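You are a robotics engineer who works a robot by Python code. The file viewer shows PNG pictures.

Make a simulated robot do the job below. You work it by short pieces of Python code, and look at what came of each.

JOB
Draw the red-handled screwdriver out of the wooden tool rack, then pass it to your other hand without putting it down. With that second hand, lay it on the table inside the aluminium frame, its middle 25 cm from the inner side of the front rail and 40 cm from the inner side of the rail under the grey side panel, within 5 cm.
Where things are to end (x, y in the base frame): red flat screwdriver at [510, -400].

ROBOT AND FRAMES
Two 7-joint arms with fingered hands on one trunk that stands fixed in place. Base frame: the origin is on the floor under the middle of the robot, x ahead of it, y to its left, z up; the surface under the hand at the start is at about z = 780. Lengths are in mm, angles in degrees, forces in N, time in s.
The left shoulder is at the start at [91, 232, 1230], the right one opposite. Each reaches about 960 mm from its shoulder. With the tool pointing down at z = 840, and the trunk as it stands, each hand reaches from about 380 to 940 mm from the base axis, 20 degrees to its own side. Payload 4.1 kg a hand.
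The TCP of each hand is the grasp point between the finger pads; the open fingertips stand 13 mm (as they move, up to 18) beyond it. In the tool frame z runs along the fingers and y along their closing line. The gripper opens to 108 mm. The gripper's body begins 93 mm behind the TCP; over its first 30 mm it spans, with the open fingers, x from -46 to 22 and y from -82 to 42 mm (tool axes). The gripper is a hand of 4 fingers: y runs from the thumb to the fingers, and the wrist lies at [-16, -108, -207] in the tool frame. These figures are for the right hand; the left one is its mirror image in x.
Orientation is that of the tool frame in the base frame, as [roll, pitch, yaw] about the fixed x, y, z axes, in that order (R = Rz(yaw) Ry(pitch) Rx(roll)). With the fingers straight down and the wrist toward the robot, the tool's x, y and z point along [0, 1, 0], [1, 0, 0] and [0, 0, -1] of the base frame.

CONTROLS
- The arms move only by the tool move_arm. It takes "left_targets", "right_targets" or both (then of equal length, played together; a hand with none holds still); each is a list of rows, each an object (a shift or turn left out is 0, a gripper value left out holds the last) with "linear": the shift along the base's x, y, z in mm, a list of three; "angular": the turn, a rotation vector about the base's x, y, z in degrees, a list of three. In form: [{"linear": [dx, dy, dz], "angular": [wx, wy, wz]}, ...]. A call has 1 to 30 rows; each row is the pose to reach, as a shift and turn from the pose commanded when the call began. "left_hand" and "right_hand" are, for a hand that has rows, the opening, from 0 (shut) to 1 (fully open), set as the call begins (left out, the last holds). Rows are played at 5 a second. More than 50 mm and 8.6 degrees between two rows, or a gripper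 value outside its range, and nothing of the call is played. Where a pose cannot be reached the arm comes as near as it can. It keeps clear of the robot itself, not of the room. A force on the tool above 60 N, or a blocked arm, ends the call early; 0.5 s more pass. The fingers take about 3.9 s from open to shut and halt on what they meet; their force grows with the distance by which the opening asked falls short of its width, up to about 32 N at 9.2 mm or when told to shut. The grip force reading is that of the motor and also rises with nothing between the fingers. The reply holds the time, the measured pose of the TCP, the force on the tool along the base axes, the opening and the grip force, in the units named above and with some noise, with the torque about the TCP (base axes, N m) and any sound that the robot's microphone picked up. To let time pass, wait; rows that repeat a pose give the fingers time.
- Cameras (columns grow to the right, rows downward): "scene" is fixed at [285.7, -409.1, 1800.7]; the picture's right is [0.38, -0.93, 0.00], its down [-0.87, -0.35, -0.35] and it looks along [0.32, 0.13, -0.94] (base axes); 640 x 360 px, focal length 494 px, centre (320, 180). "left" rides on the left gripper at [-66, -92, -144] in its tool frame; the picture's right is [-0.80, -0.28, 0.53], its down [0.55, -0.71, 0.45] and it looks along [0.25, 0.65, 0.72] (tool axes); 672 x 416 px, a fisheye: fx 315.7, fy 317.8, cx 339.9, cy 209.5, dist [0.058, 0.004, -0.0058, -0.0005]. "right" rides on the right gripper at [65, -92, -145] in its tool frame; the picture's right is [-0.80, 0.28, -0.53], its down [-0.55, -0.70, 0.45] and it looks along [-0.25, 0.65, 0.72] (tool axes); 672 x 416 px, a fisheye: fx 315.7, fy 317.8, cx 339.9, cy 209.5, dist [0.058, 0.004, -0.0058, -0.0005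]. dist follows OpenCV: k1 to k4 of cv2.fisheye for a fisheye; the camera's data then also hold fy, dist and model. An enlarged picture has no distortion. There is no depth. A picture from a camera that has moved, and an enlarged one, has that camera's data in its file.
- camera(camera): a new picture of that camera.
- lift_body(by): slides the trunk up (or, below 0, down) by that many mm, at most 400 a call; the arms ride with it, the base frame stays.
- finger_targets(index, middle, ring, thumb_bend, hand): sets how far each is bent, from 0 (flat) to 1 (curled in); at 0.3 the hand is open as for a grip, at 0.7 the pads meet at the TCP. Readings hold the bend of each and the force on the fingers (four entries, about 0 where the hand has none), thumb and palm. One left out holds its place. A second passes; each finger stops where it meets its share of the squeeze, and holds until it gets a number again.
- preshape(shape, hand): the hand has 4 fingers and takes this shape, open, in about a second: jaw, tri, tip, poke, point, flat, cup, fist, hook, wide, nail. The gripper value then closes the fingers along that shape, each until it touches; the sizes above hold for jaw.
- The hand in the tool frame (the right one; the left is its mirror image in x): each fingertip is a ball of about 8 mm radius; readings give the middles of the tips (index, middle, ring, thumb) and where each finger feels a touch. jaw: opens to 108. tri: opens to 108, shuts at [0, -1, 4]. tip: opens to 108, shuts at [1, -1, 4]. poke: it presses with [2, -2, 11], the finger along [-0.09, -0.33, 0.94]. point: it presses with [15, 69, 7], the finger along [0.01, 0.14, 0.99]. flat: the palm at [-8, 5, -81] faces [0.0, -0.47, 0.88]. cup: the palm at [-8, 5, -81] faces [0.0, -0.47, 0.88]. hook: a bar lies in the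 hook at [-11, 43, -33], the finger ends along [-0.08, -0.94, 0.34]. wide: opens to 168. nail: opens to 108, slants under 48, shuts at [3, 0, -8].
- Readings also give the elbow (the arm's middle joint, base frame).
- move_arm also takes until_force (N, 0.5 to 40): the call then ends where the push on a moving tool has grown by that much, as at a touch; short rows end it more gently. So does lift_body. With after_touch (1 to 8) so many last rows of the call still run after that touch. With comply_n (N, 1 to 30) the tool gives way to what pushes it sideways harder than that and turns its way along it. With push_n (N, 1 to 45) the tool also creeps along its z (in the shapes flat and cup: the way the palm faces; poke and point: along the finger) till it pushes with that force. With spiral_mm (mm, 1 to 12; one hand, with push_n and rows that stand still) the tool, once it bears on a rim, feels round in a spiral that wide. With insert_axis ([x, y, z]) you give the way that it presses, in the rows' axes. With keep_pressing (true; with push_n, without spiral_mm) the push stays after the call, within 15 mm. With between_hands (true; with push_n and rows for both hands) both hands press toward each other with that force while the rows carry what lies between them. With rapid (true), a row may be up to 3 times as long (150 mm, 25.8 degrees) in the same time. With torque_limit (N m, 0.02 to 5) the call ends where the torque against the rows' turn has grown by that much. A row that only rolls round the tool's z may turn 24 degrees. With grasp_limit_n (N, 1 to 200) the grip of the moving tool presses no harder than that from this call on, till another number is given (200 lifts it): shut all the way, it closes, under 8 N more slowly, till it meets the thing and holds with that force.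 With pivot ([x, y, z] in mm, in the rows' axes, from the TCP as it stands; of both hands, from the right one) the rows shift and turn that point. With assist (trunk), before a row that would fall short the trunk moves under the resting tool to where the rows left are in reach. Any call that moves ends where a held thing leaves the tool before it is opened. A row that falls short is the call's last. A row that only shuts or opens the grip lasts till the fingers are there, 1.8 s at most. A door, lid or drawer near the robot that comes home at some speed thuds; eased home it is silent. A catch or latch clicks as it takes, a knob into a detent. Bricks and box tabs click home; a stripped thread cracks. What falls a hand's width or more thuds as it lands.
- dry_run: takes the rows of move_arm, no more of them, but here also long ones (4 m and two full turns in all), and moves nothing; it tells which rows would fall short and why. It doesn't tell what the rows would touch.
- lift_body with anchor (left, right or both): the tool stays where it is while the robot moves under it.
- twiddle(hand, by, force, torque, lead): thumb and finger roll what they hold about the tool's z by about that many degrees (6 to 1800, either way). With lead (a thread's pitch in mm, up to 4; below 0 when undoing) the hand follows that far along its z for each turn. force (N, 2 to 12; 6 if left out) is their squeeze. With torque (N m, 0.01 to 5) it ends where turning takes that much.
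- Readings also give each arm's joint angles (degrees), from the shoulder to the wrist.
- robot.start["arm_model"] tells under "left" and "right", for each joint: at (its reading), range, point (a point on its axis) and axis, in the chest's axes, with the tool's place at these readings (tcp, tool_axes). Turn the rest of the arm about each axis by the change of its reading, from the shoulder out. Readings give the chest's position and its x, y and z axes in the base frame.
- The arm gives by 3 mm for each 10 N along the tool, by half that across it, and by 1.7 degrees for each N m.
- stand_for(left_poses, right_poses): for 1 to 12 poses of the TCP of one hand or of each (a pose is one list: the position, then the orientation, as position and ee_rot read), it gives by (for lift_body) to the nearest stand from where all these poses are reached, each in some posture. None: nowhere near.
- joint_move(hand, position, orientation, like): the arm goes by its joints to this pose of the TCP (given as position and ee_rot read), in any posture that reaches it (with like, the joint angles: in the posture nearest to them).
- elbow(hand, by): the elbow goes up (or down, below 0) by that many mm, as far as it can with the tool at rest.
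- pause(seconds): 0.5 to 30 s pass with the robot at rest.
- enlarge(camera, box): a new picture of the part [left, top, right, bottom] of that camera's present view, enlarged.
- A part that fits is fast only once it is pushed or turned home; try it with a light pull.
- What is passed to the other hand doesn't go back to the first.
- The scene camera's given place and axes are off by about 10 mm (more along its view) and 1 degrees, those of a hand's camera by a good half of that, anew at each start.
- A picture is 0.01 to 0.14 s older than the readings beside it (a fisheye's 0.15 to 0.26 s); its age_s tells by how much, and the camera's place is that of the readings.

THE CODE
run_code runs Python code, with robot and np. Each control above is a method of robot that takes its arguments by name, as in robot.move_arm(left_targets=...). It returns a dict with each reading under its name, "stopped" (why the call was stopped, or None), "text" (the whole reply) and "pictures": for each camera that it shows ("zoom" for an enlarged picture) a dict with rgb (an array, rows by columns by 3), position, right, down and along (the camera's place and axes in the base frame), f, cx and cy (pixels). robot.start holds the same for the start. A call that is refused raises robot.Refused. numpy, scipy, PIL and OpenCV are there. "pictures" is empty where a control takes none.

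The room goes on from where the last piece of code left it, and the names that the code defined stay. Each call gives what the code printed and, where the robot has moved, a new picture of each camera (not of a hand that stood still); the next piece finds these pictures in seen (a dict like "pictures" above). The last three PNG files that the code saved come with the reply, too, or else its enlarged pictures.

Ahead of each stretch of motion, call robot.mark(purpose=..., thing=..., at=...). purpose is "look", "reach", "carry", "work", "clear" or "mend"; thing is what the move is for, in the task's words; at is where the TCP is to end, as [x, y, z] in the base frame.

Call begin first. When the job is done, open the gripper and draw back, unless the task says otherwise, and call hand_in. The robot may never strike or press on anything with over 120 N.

Request:
begin()

```text
The code runs in /workdir/runs/start0.
time: 0.0
left_position: [560.5, -55.2, 1133.4]
left_ee_rot: [-179.9, -0.1, 90.0]
left_wrist_force: [-0.4, 0.8, -0.6]
left_torque: [0.02, 0.0, -0.02]
left_finger_gap: 107.5
left_grip_force: 0.1
left_shape: jaw
left_bend: [0.3, 0.3, 0.3, 0.3]
left_finger forces: [0.1, 0.0, 0.0, 0.0, 0.0, 0.0]
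left_fingertips: [[-9.6, 61.1, 4.0], [10.0, 62.0, 4.5], [28.3, 62.4, 0.3], [7.0, -61.0, 1.5]]
left_joint angles: [98.7, 34.6, -64.3, 100.2, -112.2, 95.8, -96.6]
left_elbow: [458.4, 294.4, 1322.3]
right_position: [346.9, -517.7, 1120.2]
right_ee_rot: [-179.9, 0.0, 90.1]
right_wrist_force: [0.4, 0.8, 0.2]
right_torque: [0.02, 0.04, 0.05]
right_finger_gap: 108.0
right_grip_force: 0.0
right_shape: jaw
right_bend: [0.3, 0.3, 0.3, 0.3]
right_finger forces: [0.0, 0.0, 0.0, 0.0, 0.1, 0.1]
right_fingertips: [[9.1, 61.2, 3.8], [-9.8, 61.4, 3.9], [-28.2, 62.0, -0.2], [-6.7, -61.4, 2.3]]
right_joint angles: [-28.9, 69.8, 63.0, 141.5, 87.9, -91.3, 27.9]
right_elbow: [-32.2, -599.1, 1123.0]
trunk travel left (down, up): [-712.0, 228.0]
chest position: [2.5, -2.9, 1205.0]
chest axes: [[1.0, 0.0002, -0.0027], [-0.0002, 1.0, 0.002], [0.0027, -0.002, 1.0]]
at 0 s; pictures: scene, right, left
```

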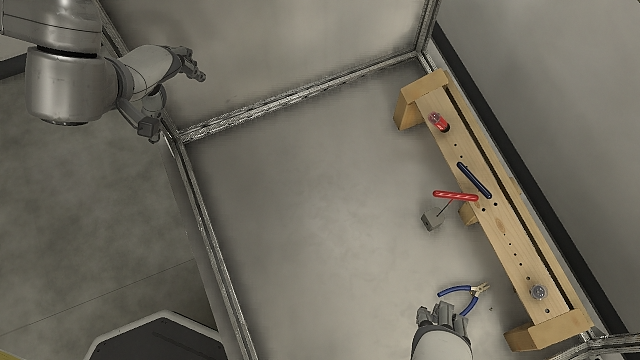

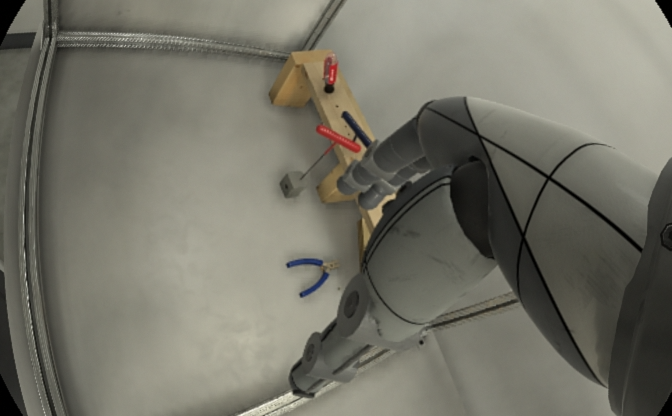

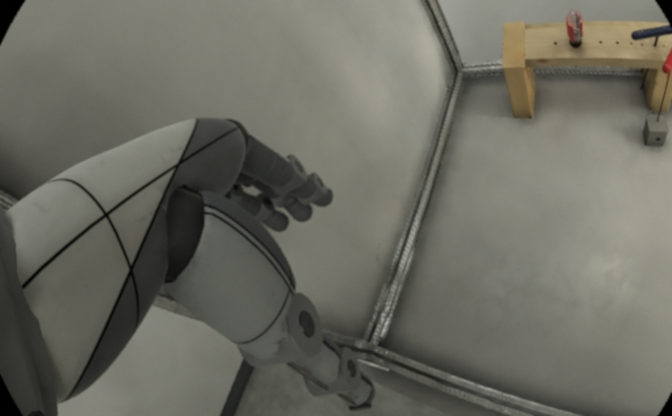

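```python
import json
from PIL import Image
s=robot.start
print(s.keys())
for k,v in s['pictures'].items():
    print(k,{a:(b if a!='rgb' else b.shape) for a,b in v.items()})
print(json.dumps(s['arm_model'],default=str))
Image.fromarray(s['pictures']['scene']['rgb']).resize((1920,1080),Image.BICUBIC).save('a.png')
z1=robot.enlarge(camera='scene',box=[380,60,540,180])
z2=robot.enlarge(camera='left',box=[490,0,672,160])
Image.fromarray(z1['pictures']['zoom']['rgb']).save('b.png')
Image.fromarray(z2['pictures']['zoom']['rgb']).save('c.png')
print(z1['text'])
print({a:(b if a!='rgb' else b.shape) for a,b in z1['pictures']['zoom'].items()})
print({a:(b if a!='rgb' else b.shape) for a,b in z2['pictures']['zoom'].items()})
```

```text
dict_keys(['stopped', 'text', 'time', 'left_position', 'left_ee_rot', 'left_wrist_force', 'left_torque', 'left_finger_gap', 'left_grip_force', 'left_shape', 'left_bend', 'left_finger forces', 'left_fingertips', 'left_joint angles', 'left_elbow', 'right_position', 'right_ee_rot', 'right_wrist_force', 'right_torque', 'right_finger_gap', 'right_grip_force', 'right_shape', 'right_bend', 'right_finger forces', 'right_fingertips', 'right_joint angles', 'right_elbow', 'trunk travel left (down, up)', 'chest position', 'chest axes', 'pictures', 'arm_model'])
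scene {'position': array([ 285.7, -409.1, 1800.7]), 'right': array([ 0.3753, -0.9269,  0.    ]), 'down': array([-0.8687, -0.3517, -0.3487]), 'along': array([ 0.3232,  0.1308, -0.9373]), 'f': 494.5, 'cx': 320.0, 'cy': 180.0, 'age_s': 0.105, 'rgb': (360, 640, 3)}
right {'position': array([ 255.1, -452.7, 1264.6]), 'right': array([ 0.2847, -0.7974,  0.5321]), 'down': array([-0.7051, -0.5503, -0.4473]), 'along': array([ 0.6494, -0.2478, -0.7189]), 'f': 315.7, 'cx': 339.9, 'cy': 209.5, 'fy': 317.8, 'dist': array([ 0.058 ,  0.004 , -0.0058, -0.0005]), 'model': 'fisheye', 'age_s': 0.198, 'rgb': (416, 672, 3)}
left {'position': array([ 466.7, -123.7, 1275.9]), 'right': array([-0.2818, -0.7968, -0.5344]), 'down': array([-0.7075,  0.5488, -0.4453]), 'along': array([ 0.6482,  0.2527, -0.7184]), 'f': 315.7, 'cx': 339.9, 'cy': 209.5, 'fy': 317.8, 'dist': array([ 0.058 ,  0.004 , -0.0058, -0.0005]), 'model': 'fisheye', 'age_s': 0.242, 'rgb': (416, 672, 3)}
{"left": {"at": [98.75, 34.59, -64.31, 100.16, -112.18, 95.81, -96.64], "range": [[-66.0, 170.0], [-23.0, 147.0], [-147.0, 147.0], [2.0, 144.0], [-164.0, 164.0], [-115.0, 115.0], [-172.0, 172.0]], "point": [[66.7, 168.1, 0.1], [88.1, 234.4, 24.0], [196.4, 262.3, 50.3], [455.3, 297.2, 117.9], [488.9, 195.1, 142.3], [444.2, -34.3, 137.6], [477.5, -34.4, 93.8]], "axis": [[0.0008, -0.9559, -0.2936], [-0.1547, -0.2901, 0.9444], [-0.9425, -0.2433, -0.2291], [0.2678, -0.1397, -0.9533], [-0.0305, 0.9877, -0.1533], [0.7906, 0.1177, 0.6009], [-0.6053, 0.0023, 0.796]], "slides": [false, false, false, false, false, false, false], "tcp": [553.3, -51.1, -68.8], "tool_axes": [[-0.0003, 1.0, -0.0031], [1.0, 0.0003, 0.0044], [0.0044, -0.0031, -1.0]]}, "right": {"at": [-28.93, 69.81, 62.97, 141.46, 87.86, -91.31, 27.85], "range": [[-66.0, 170.0], [-23.0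, 147.0], [-147.0, 147.0], [2.0, 144.0], [-164.0, 164.0], [-115.0, 115.0], [-172.0, 172.0]], "point": [[66.7, -163.2, 0.8], [56.2, -236.0, 3.5], [22.5, -341.3, -27.7], [-32.7, -599.5, -83.3], [52.6, -577.7, -16.9], [231.6, -529.9, 125.6], [264.9, -530.0, 81.8]], "axis": [[-0.0008, -0.9547, 0.2975], [-0.8765, 0.1439, 0.4594], [-0.2929, -0.9167, -0.2717], [-0.6071, -0.0412, 0.7935], [0.6893, 0.4694, 0.5518], [0.3723, -0.8829, 0.286], [0.6055, -0.0025, -0.7959]], "slides": [false, false, false, false, false, false, false], "tcp": [340.8, -514.4, -81.0], "tool_axes": [[-0.0005, 1.0, -0.0036], [1.0, 0.0006, 0.0046], [0.0046, -0.0036, -1.0]]}}
3.00 times; it has an f, cx and cy of its own
{'position': array([ 285.7, -409.1, 1800.7]), 'right': array([ 0.3753, -0.9269,  0.    ]), 'down': array([-0.8687, -0.3517, -0.3487]), 'along': array([ 0.3232,  0.1308, -0.9373]), 'f': 1483.6, 'cx': -100.0, 'cy': 360.0, 'age_s': 0.105, 'rgb': (360, 640, 3)}
{'position': array([ 466.7, -123.7, 1275.9]), 'right': array([-0.2818, -0.7968, -0.5344]), 'down': array([-0.7075,  0.5488, -0.4453]), 'along': array([ 0.6482,  0.2527, -0.7184]), 'f': 339.9, 'cx': -57.1, 'cy': 728.8, 'age_s': 0.242, 'rgb': (672, 672, 3)}
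at 0 s; pictures: a.png, b.png, c.png
```

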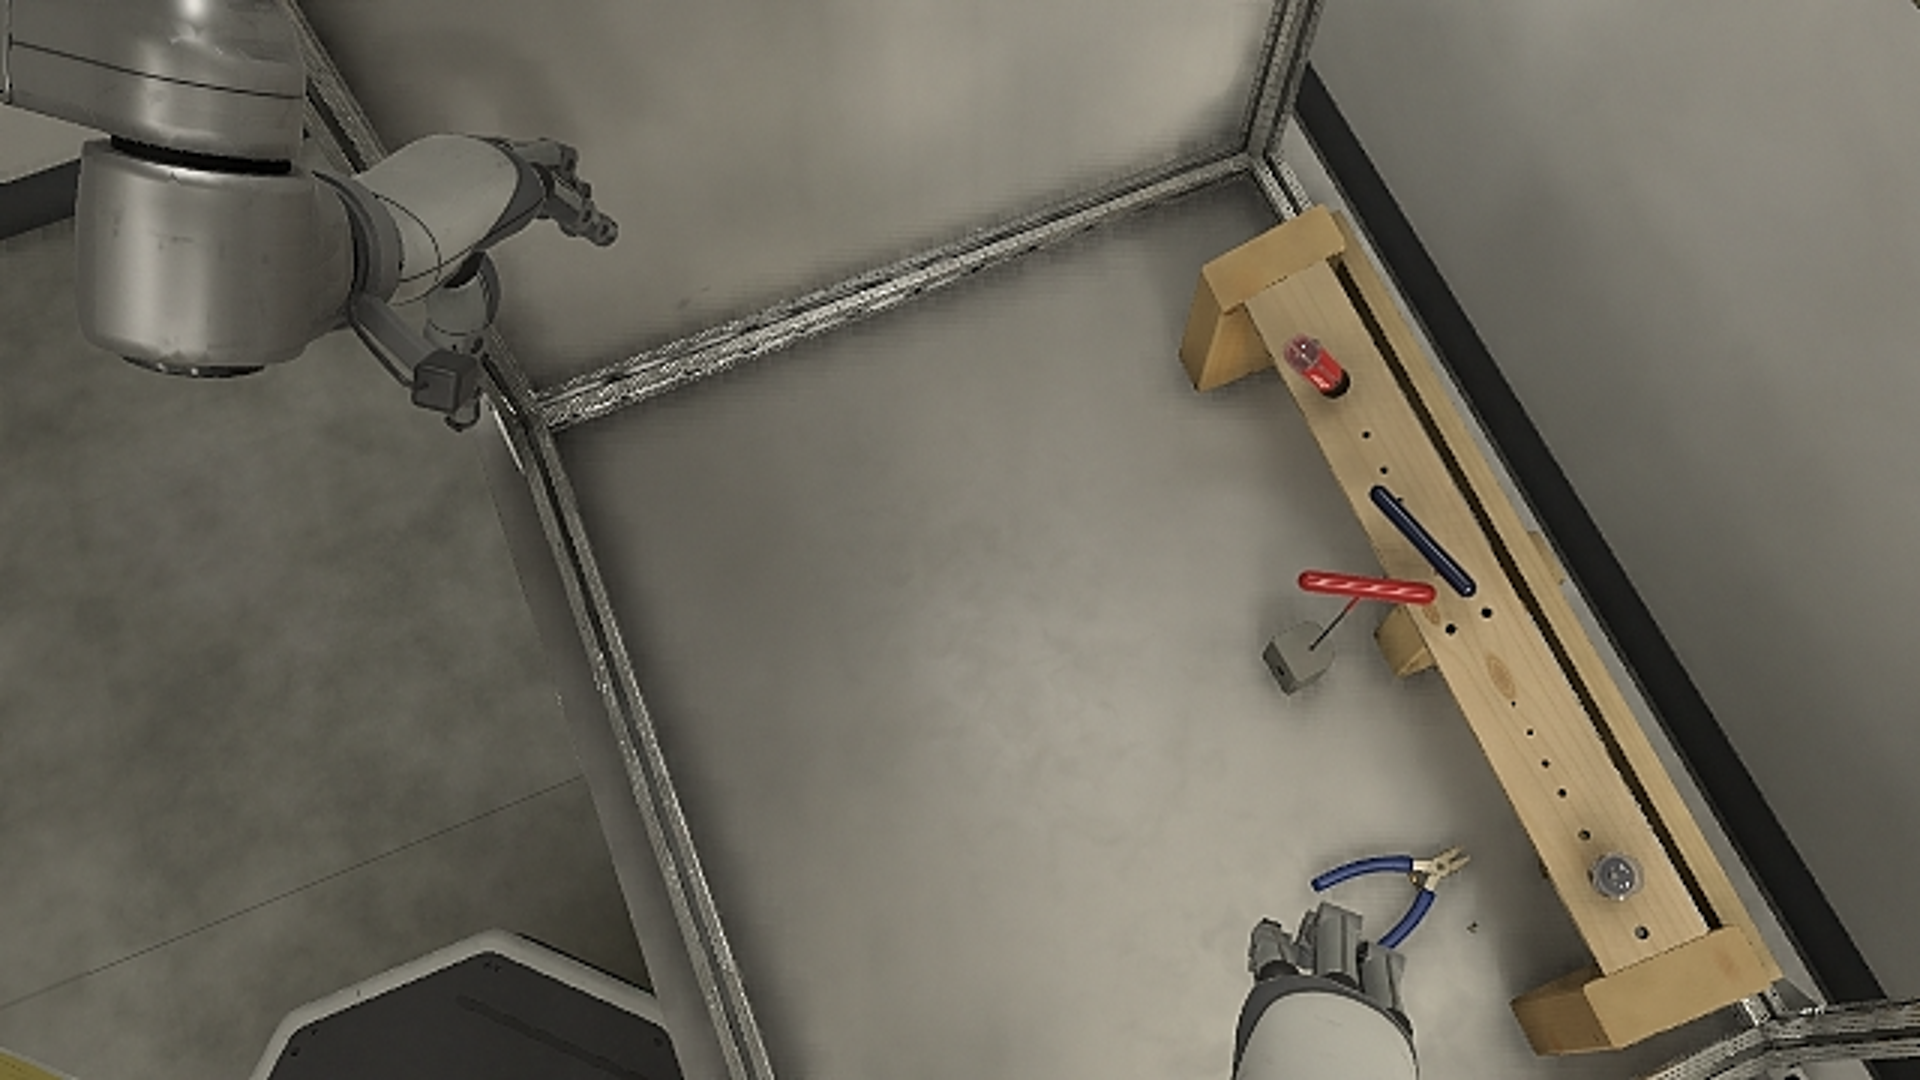

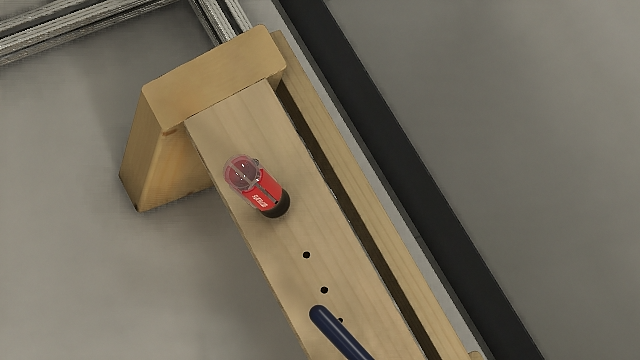

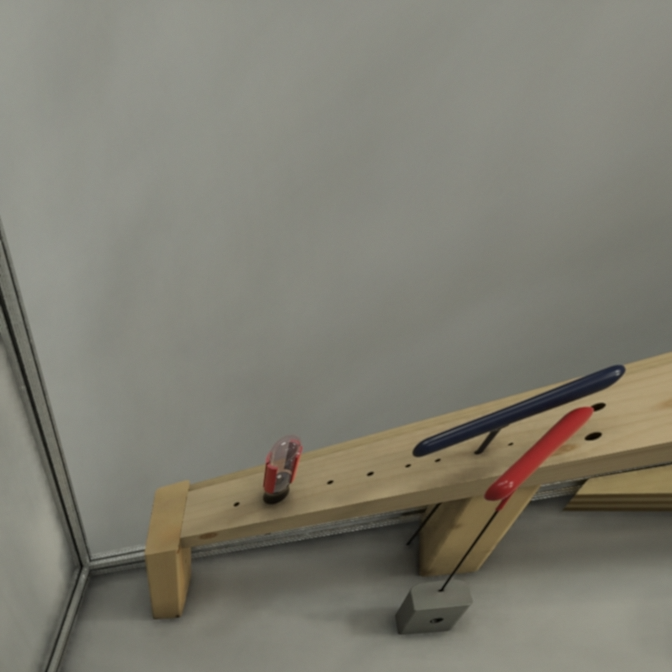

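```python
import cv2
from scipy.spatial.transform import Rotation as Rot
np.set_printoptions(precision=3,suppress=True,linewidth=160)
def ray(p,u,v):
    if p.get('model')=='fisheye':
        K=np.array([[p['f'],0,p['cx']],[0,p['fy'],p['cy']],[0,0,1.]])
        xd=(u-p['cx'])/p['f']; yd=(v-p['cy'])/p['fy']; td=np.hypot(xd,yd); t=td; k=p['dist']
        for _ in range(30):
            f=t*(1+k[0]*t**2+k[1]*t**4+k[2]*t**6+k[3]*t**8)-td
            df=1+3*k[0]*t**2+5*k[1]*t**4+7*k[2]*t**6+9*k[3]*t**8
            t-=f/df
        d=np.array([np.sin(t)*xd/td,np.sin(t)*yd/td,np.cos(t)])
    else:
        d=np.array([(u-p['cx'])/p['f'],(v-p['cy'])/p.get('fy',p['f']),1.])
    d=d[0]*np.array(p['right'])+d[1]*np.array(p['down'])+d[2]*np.array(p['along'])
    return np.array(p['position'],float),d/np.linalg.norm(d)
def proj(p,X):
    d=np.array(X,float)-p['position']; c=np.array([d@p['right'],d@p['down'],d@p['along']])
    if p.get('model')=='fisheye':
        r=np.hypot(c[0],c[1]); t=np.arctan2(r,c[2]); k=p['dist']; td=t*(1+k[0]*t**2+k[1]*t**4+k[2]*t**6+k[3]*t**8)
        return np.array([p['cx']+p['f']*td*c[0]/r,p['cy']+p['fy']*td*c[1]/r])
    return np.array([p['cx']+p['f']*c[0]/c[2],p['cy']+p.get('fy',p['f'])*c[1]/c[2]])
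def onz(p,u,v,z):
    o,d=ray(p,u,v); return o+d*(z-o[2])/d[2]
def tri(obs):
    A=np.zeros((3,3));b=np.zeros(3)
    rs=[ray(*o) for o in obs]
    for o,d in rs:
        M=np.eye(3)-np.outer(d,d);A+=M;b+=M@o
    X=np.linalg.solve(A,b)
    return X,[round(float(np.linalg.norm(np.cross(X-o,d))),1) for o,d in rs]
P=s['pictures'];S=P['scene'];L0=P['left'];R0=P['right']
print('front-left inner corner',tri([(S,184,143),(L0,380,346),(R0,56,44)]))
print('back-left inner corner',tri([(S,417,57),(L0,463,73)]))
for n,uv in dict(fl=(184,143),bl=(417,57),fr=(258,358),br=(590,345),blk=(431,222),pliers=(470,292)).items():
    print(n,onz(S,*uv,780),onz(S,*uv,800))
print(proj(S,[510,-400,780]))
def zoom(cam,box,name=None,scale=1):
    z=robot.enlarge(camera=cam,box=box)['pictures']['zoom']
    if name:
        im=Image.fromarray(z['rgb']); 
        if scale!=1: im=im.resize((im.width*scale,im.height*scale),Image.BICUBIC)
        im.save(name)
    return z
zs=zoom('scene',[398,100,478,145],'a.png',2)
zl=zoom('left',[545,0,605,60],'b.png')
zr=zoom('right',[295,42,365,112],'c.png')
for z in (zs,zl,zr): print({a:(b if a!='rgb' else b.shape) for a,b in z.items()})
```

```text
front-left inner corner (array([596.242,  49.827, 814.782]), [12.0, 9.9, 3.7])
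back-left inner corner (array([1027.055, -359.649,  786.064]), [10.1, 10.1])
fl [604.925  52.446 780.   ] [598.67   43.403 800.   ]
bl [1021.189 -365.345  780.   ] [1006.778 -366.202  800.   ]
fr [ 250.597 -293.456  780.   ] [ 251.285 -295.722  800.   ]
br [ 516.506 -886.338  780.   ] [ 511.983 -876.987  800.   ]
blk [ 637.92  -522.191  780.   ] [ 631.019 -519.975  800.   ]
pliers [ 527.035 -640.121  780.   ] [ 522.306 -635.594  800.   ]
[356.351 255.764]
{'position': array([ 285.7, -409.1, 1800.7]), 'right': array([ 0.375, -0.927,  0.   ]), 'down': array([-0.869, -0.352, -0.349]), 'along': array([ 0.323,  0.131, -0.937]), 'f': 3956.4, 'cx': -624.0, 'cy': 640.0, 'age_s': 0.105, 'rgb': (360, 640, 3)}
{'position': array([ 466.7, -123.7, 1275.9]), 'right': array([-0.282, -0.797, -0.534]), 'down': array([-0.708,  0.549, -0.445]), 'along': array([ 0.648,  0.253, -0.718]), 'f': 1460.3, 'cx': -1158.2, 'cy': 1473.7, 'age_s': 0.242, 'rgb': (672, 672, 3)}
{'position': array([ 255.1, -452.7, 1264.6]), 'right': array([ 0.285, -0.797,  0.532]), 'down': array([-0.705, -0.55 , -0.447]), 'along': array([ 0.649, -0.248, -0.719]), 'f': 2506.8, 'cx': 422.1, 'cy': 1450.8, 'age_s': 0.198, 'rgb': (672, 672, 3)}
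at 0 s; pictures: a.png, b.png, c.png
```

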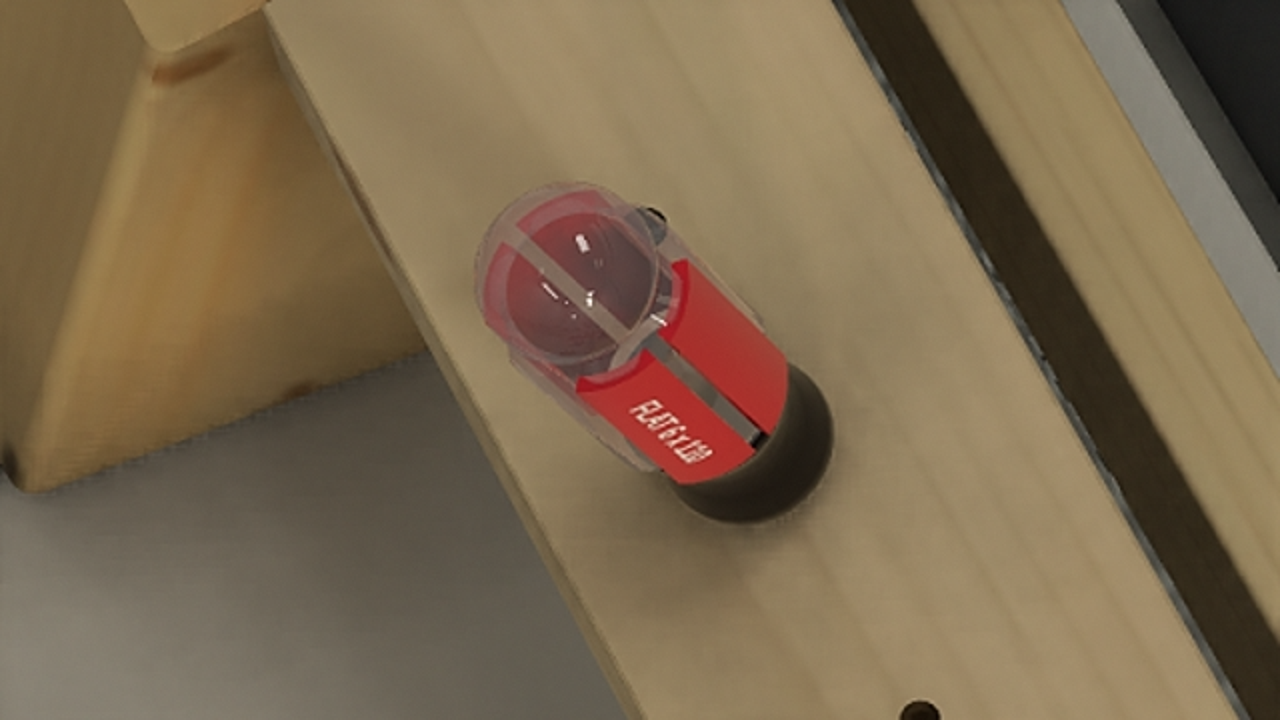

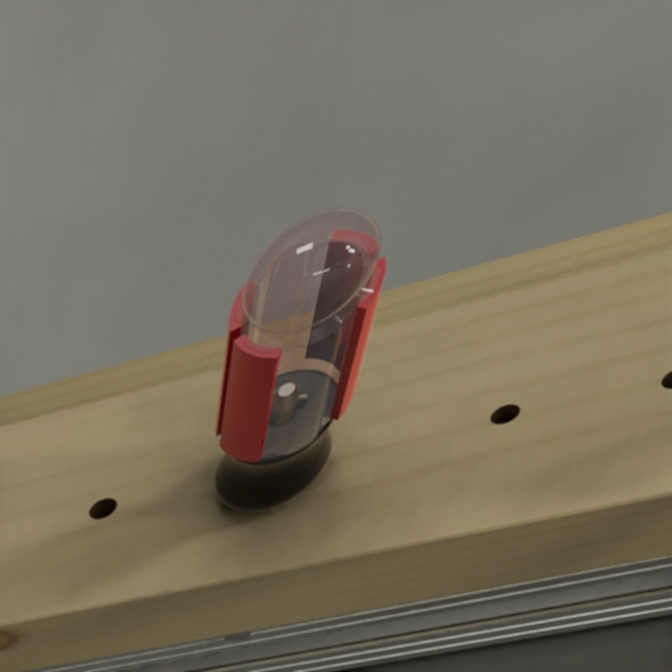

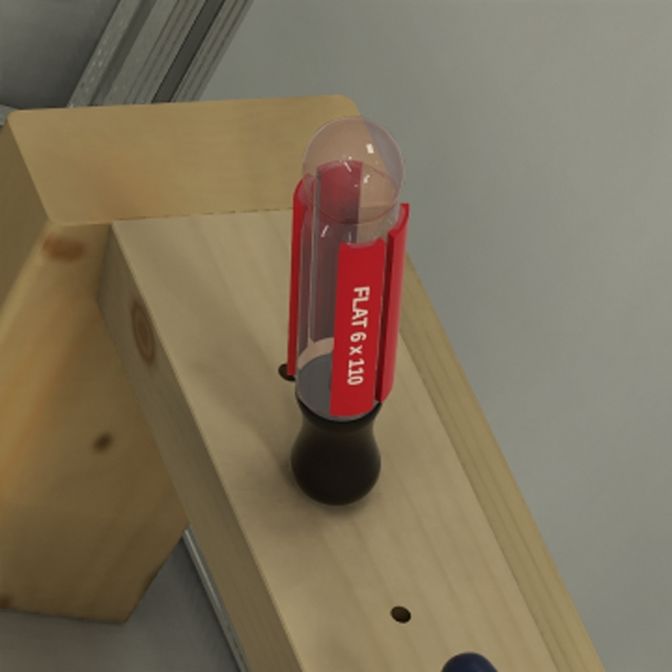

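```python
print('dome',tri([(zs,567/2,272/2),(zl,313,270),(zr,353,167)]))
print('ball',tri([(zs,750/2,440/2),(zl,274,462),(zr,336,461)]))
print('hole+1',tri([(zs,920/2,716/2),(zl,505,414),(zr,401,614)]))
print('hole-1',tri([(zs,649/2,223/2),(zl,103,508),(zr,288,372)]))
zs2=zoom('scene',[340,60,620,218],'a.png',2)
zs3=zoom('scene',[360,200,640,358],'b.png',2)
zr2=zoom('right',[255,40,415,210],'c.png',2)
for z in (zs2,zs3,zr2): print({a:(b if a!='rgb' else b.shape) for a,b in z.items()})
```

```text
dome (array([ 751.449, -431.292, 1009.37 ]), [11.5, 5.4, 8.1])
ball (array([ 780.691, -461.148,  937.024]), [12.3, 5.8, 8.7])
hole+1 (array([ 755.944, -491.995,  931.916]), [11.8, 5.4, 8.7])
hole-1 (array([ 806.76 , -440.889,  932.129]), [12.4, 5.7, 8.6])
{'position': array([ 285.7, -409.1, 1800.7]), 'right': array([ 0.375, -0.927,  0.   ]), 'down': array([-0.869, -0.352, -0.349]), 'along': array([ 0.323,  0.131, -0.937]), 'f': 1126.8, 'cx': -44.6, 'cy': 273.4, 'age_s': 0.105, 'rgb': (360, 640, 3)}
{'position': array([ 285.7, -409.1, 1800.7]), 'right': array([ 0.375, -0.927,  0.   ]), 'down': array([-0.869, -0.352, -0.349]), 'along': array([ 0.323,  0.131, -0.937]), 'f': 1126.8, 'cx': -89.1, 'cy': -45.6, 'age_s': 0.105, 'rgb': (360, 640, 3)}
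{'position': array([ 255.1, -452.7, 1264.6]), 'right': array([ 0.285, -0.797,  0.532]), 'down': array([-0.705, -0.55 , -0.447]), 'along': array([ 0.649, -0.248, -0.719]), 'f': 1131.8, 'cx': 356.1, 'cy': 669.8, 'age_s': 0.198, 'rgb': (672, 672, 3)}
at 0 s; pictures: a.png, b.png, c.png
```

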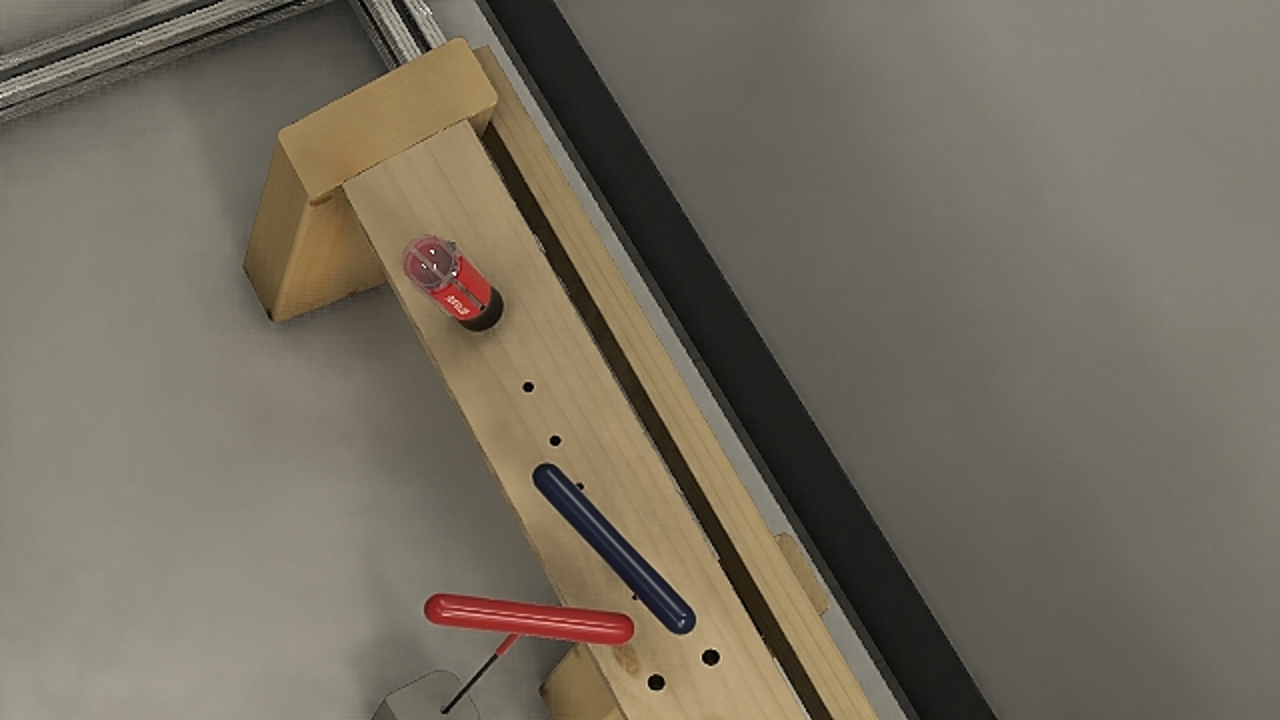

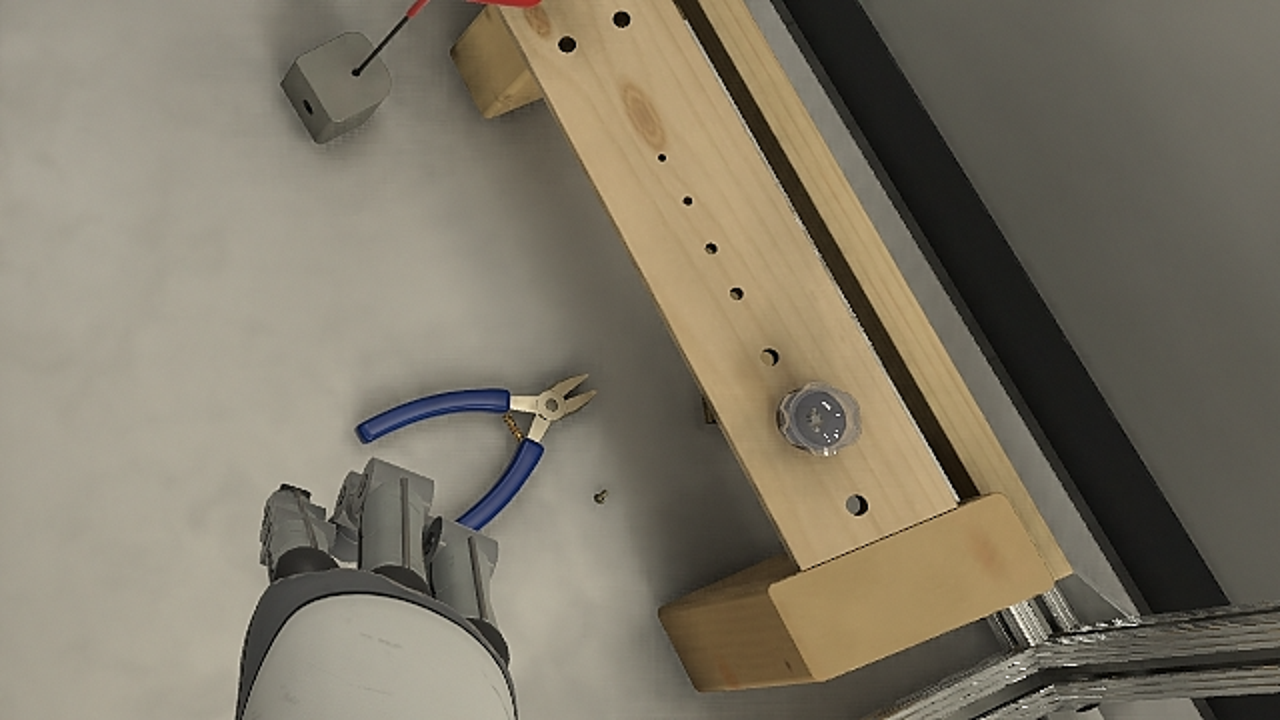

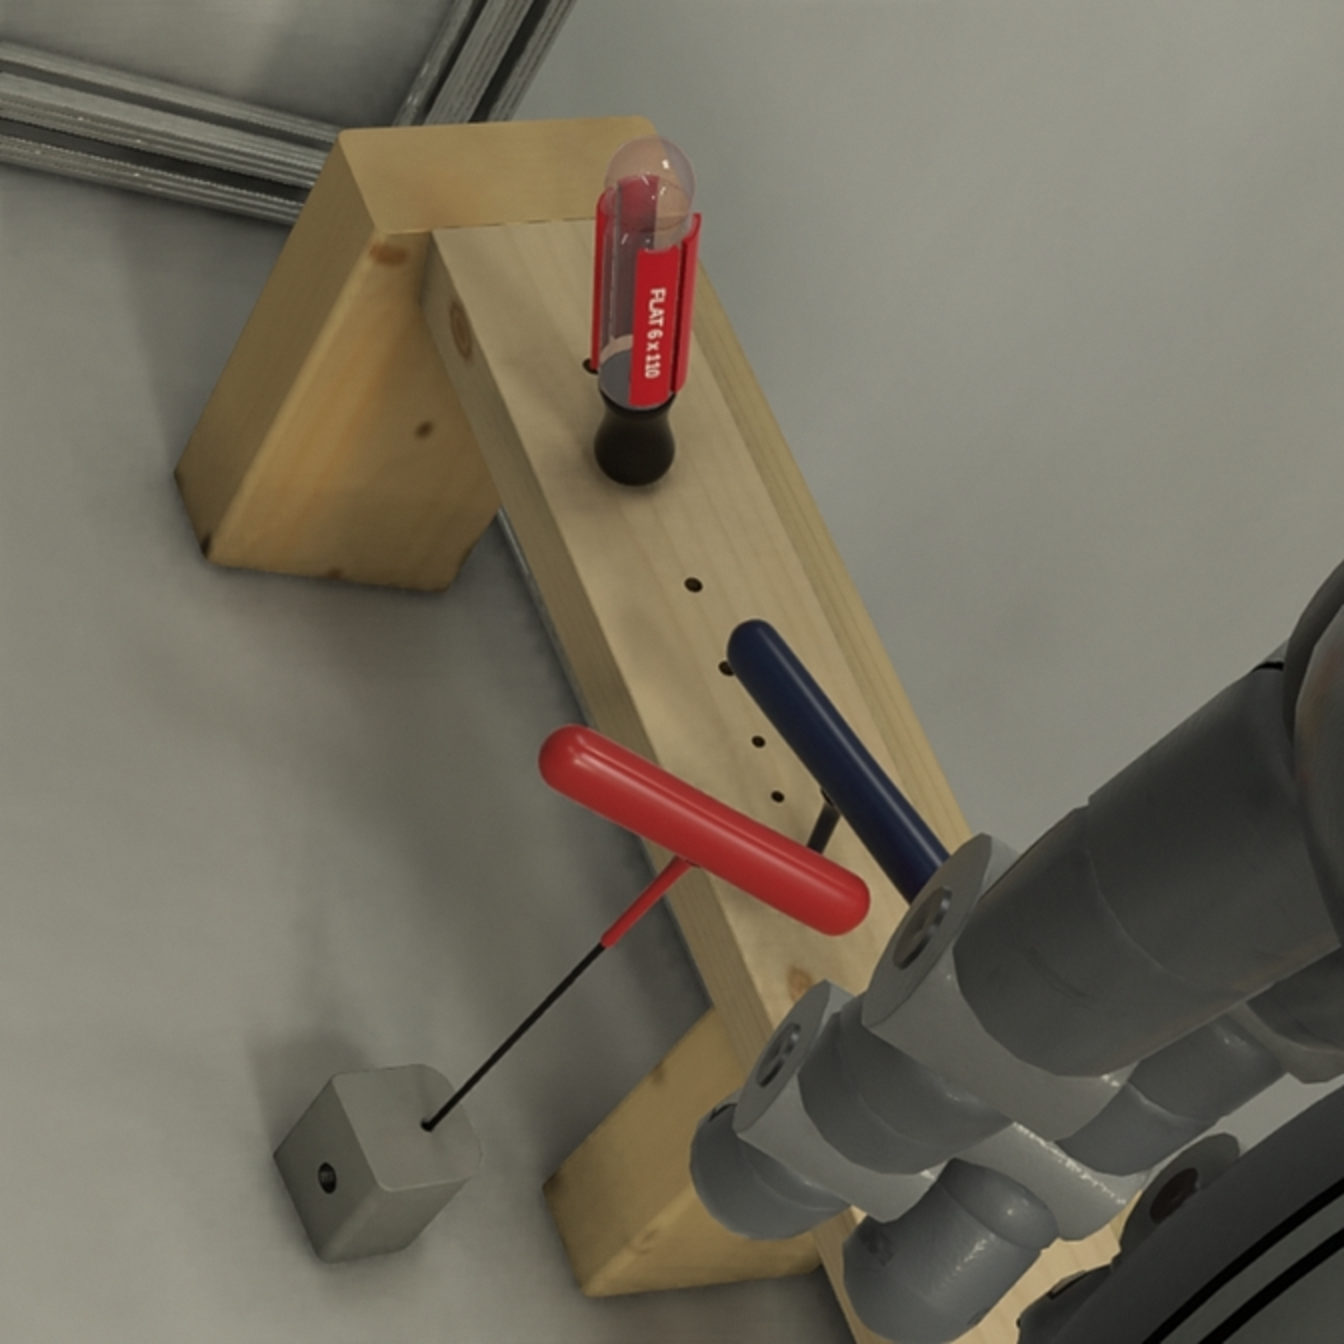

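```python
from PIL import ImageDraw
def pose(r,h): return np.array(r[h+'_position'],float),Rot.from_euler('xyz',r[h+'_ee_rot'],degrees=True).as_matrix()
def tips(r,h):
    p,R=pose(r,h); return np.array(r[h+'_fingertips'])@R.T+p
def show(z,name,pts=(),scale=2,rad=None):
    im=Image.fromarray(z['rgb']); im=im.resize((int(im.width*scale),int(im.height*scale)),Image.BICUBIC); d=ImageDraw.Draw(im)
    for X in pts:
        u,v=proj(z,X)*scale
        d.line([u-5,v,u+5,v],fill='lime');d.line([u,v-5,u,v+5],fill='lime')
        if rad:
            o=z['position'];w=(X-o)/np.linalg.norm(X-o);a=np.cross(w,[0.1,0.2,1]);a/=np.linalg.norm(a);b=np.cross(w,a)
            d.line([tuple(proj(z,X+rad*(a*np.cos(t)+b*np.sin(t)))*scale) for t in np.linspace(0,6.2832,40)],fill='lime')
    im.save(name)
zlt=zoom('left',[220,140,400,416]); zrt=zoom('right',[250,150,420,410]); zst=zoom('scene',[110,40,270,160])
show(zlt,'a.png',tips(s,'left'),rad=8);show(zrt,'b.png',tips(s,'right'),rad=8);show(zst,'c.png',tips(s,'left'),rad=8)
```

```text
at 0 s; pictures: a.png, b.png, c.png
```

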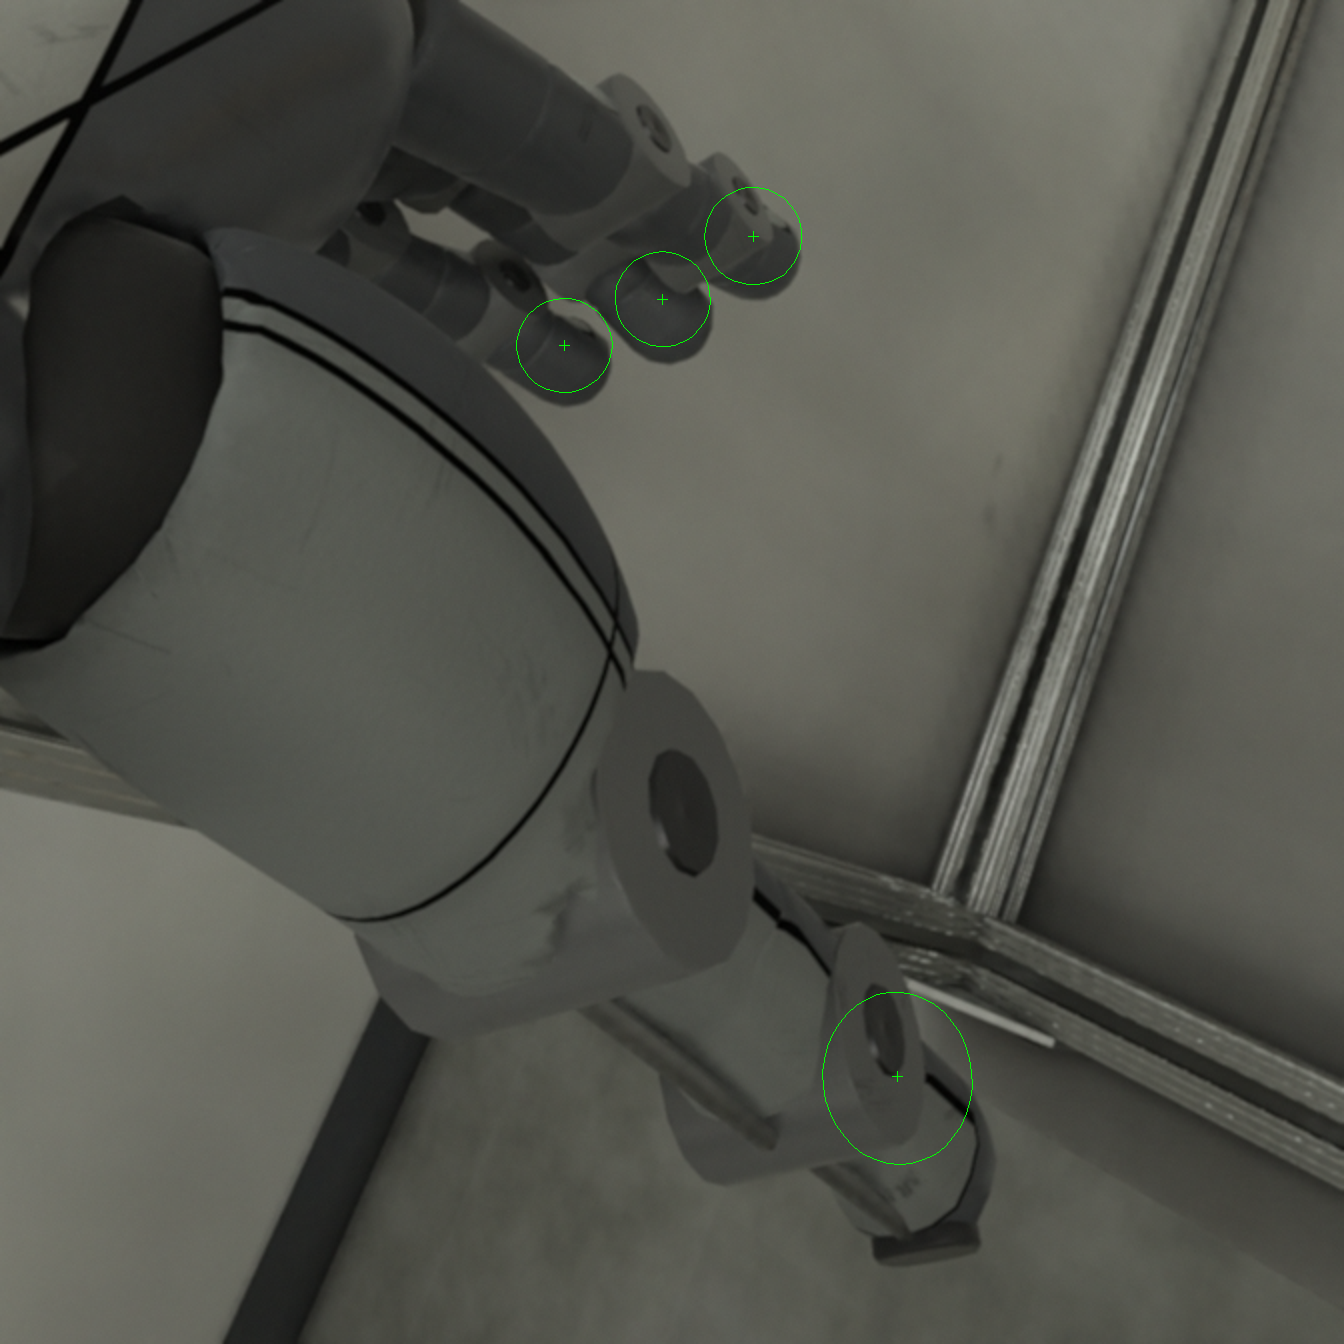

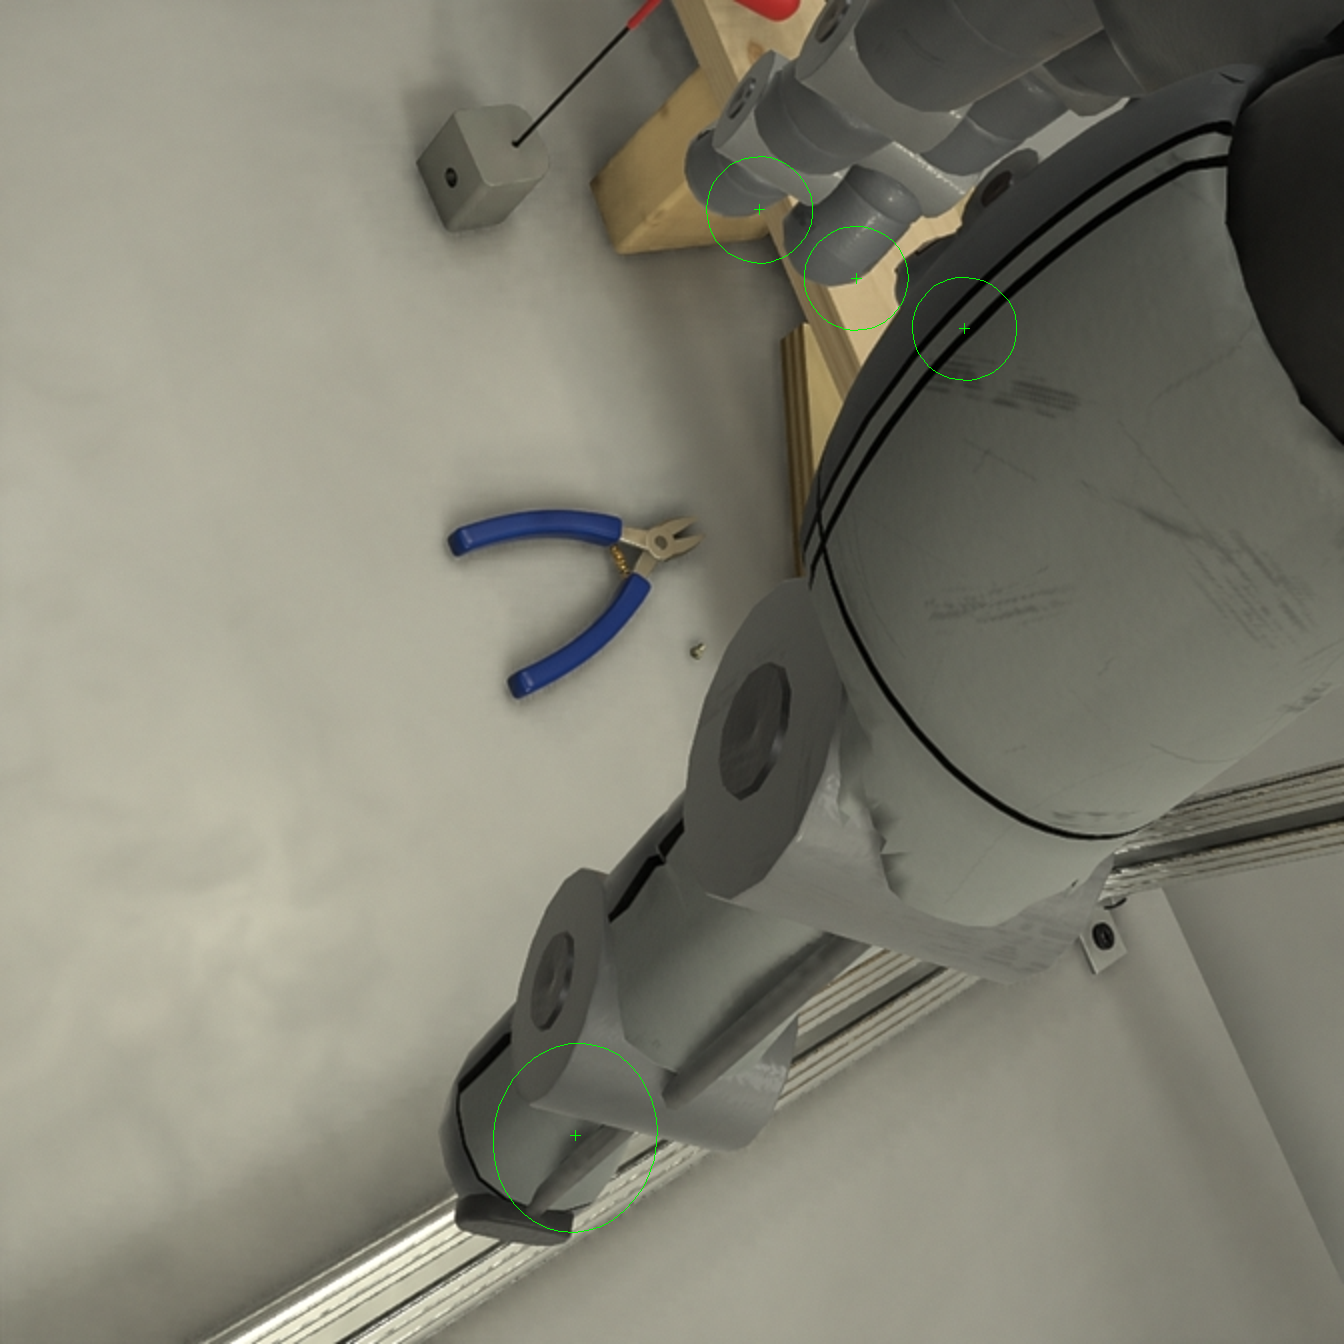

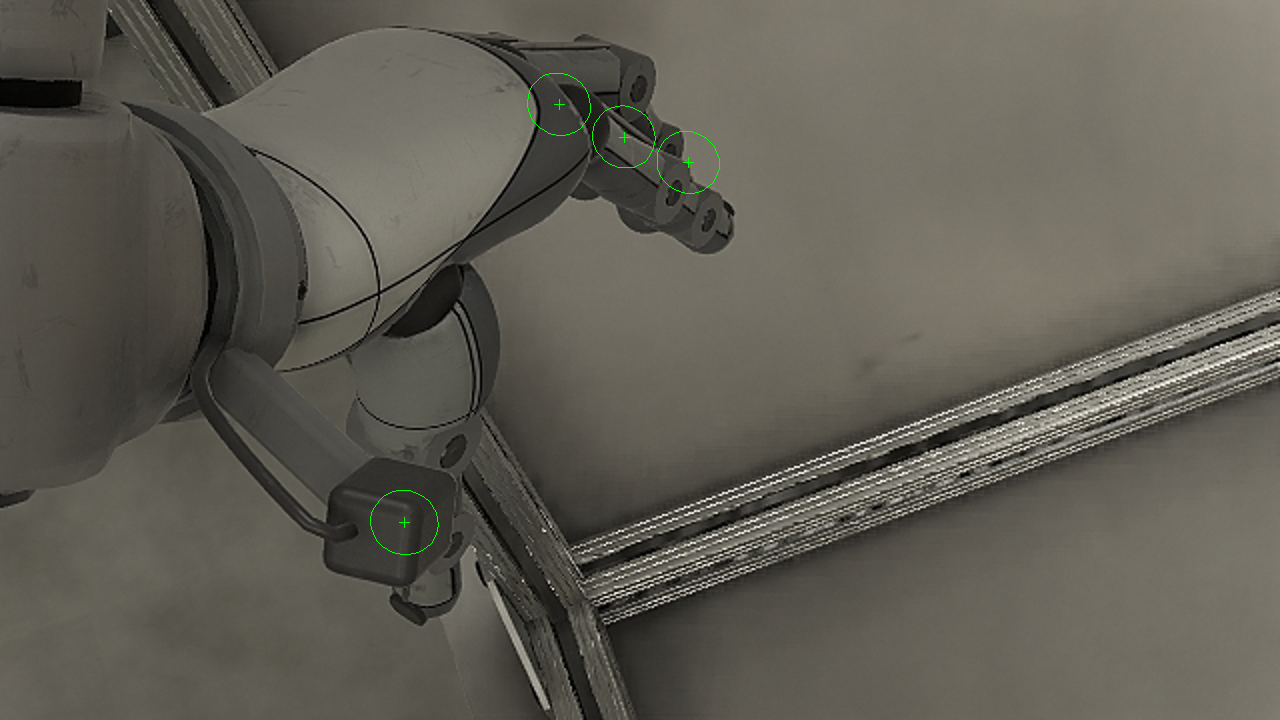

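```python
zl2=zoom('left',[490,10,672,160],'a.png',2)
zr3=zoom('right',[10,0,130,120],'b.png',2)
zs4=zoom('scene',[390,285,523,360]); show(zs4,'c.png',tips(s,'right'),rad=8)
```

```text
at 0 s; pictures: a.png, b.png, c.png
```

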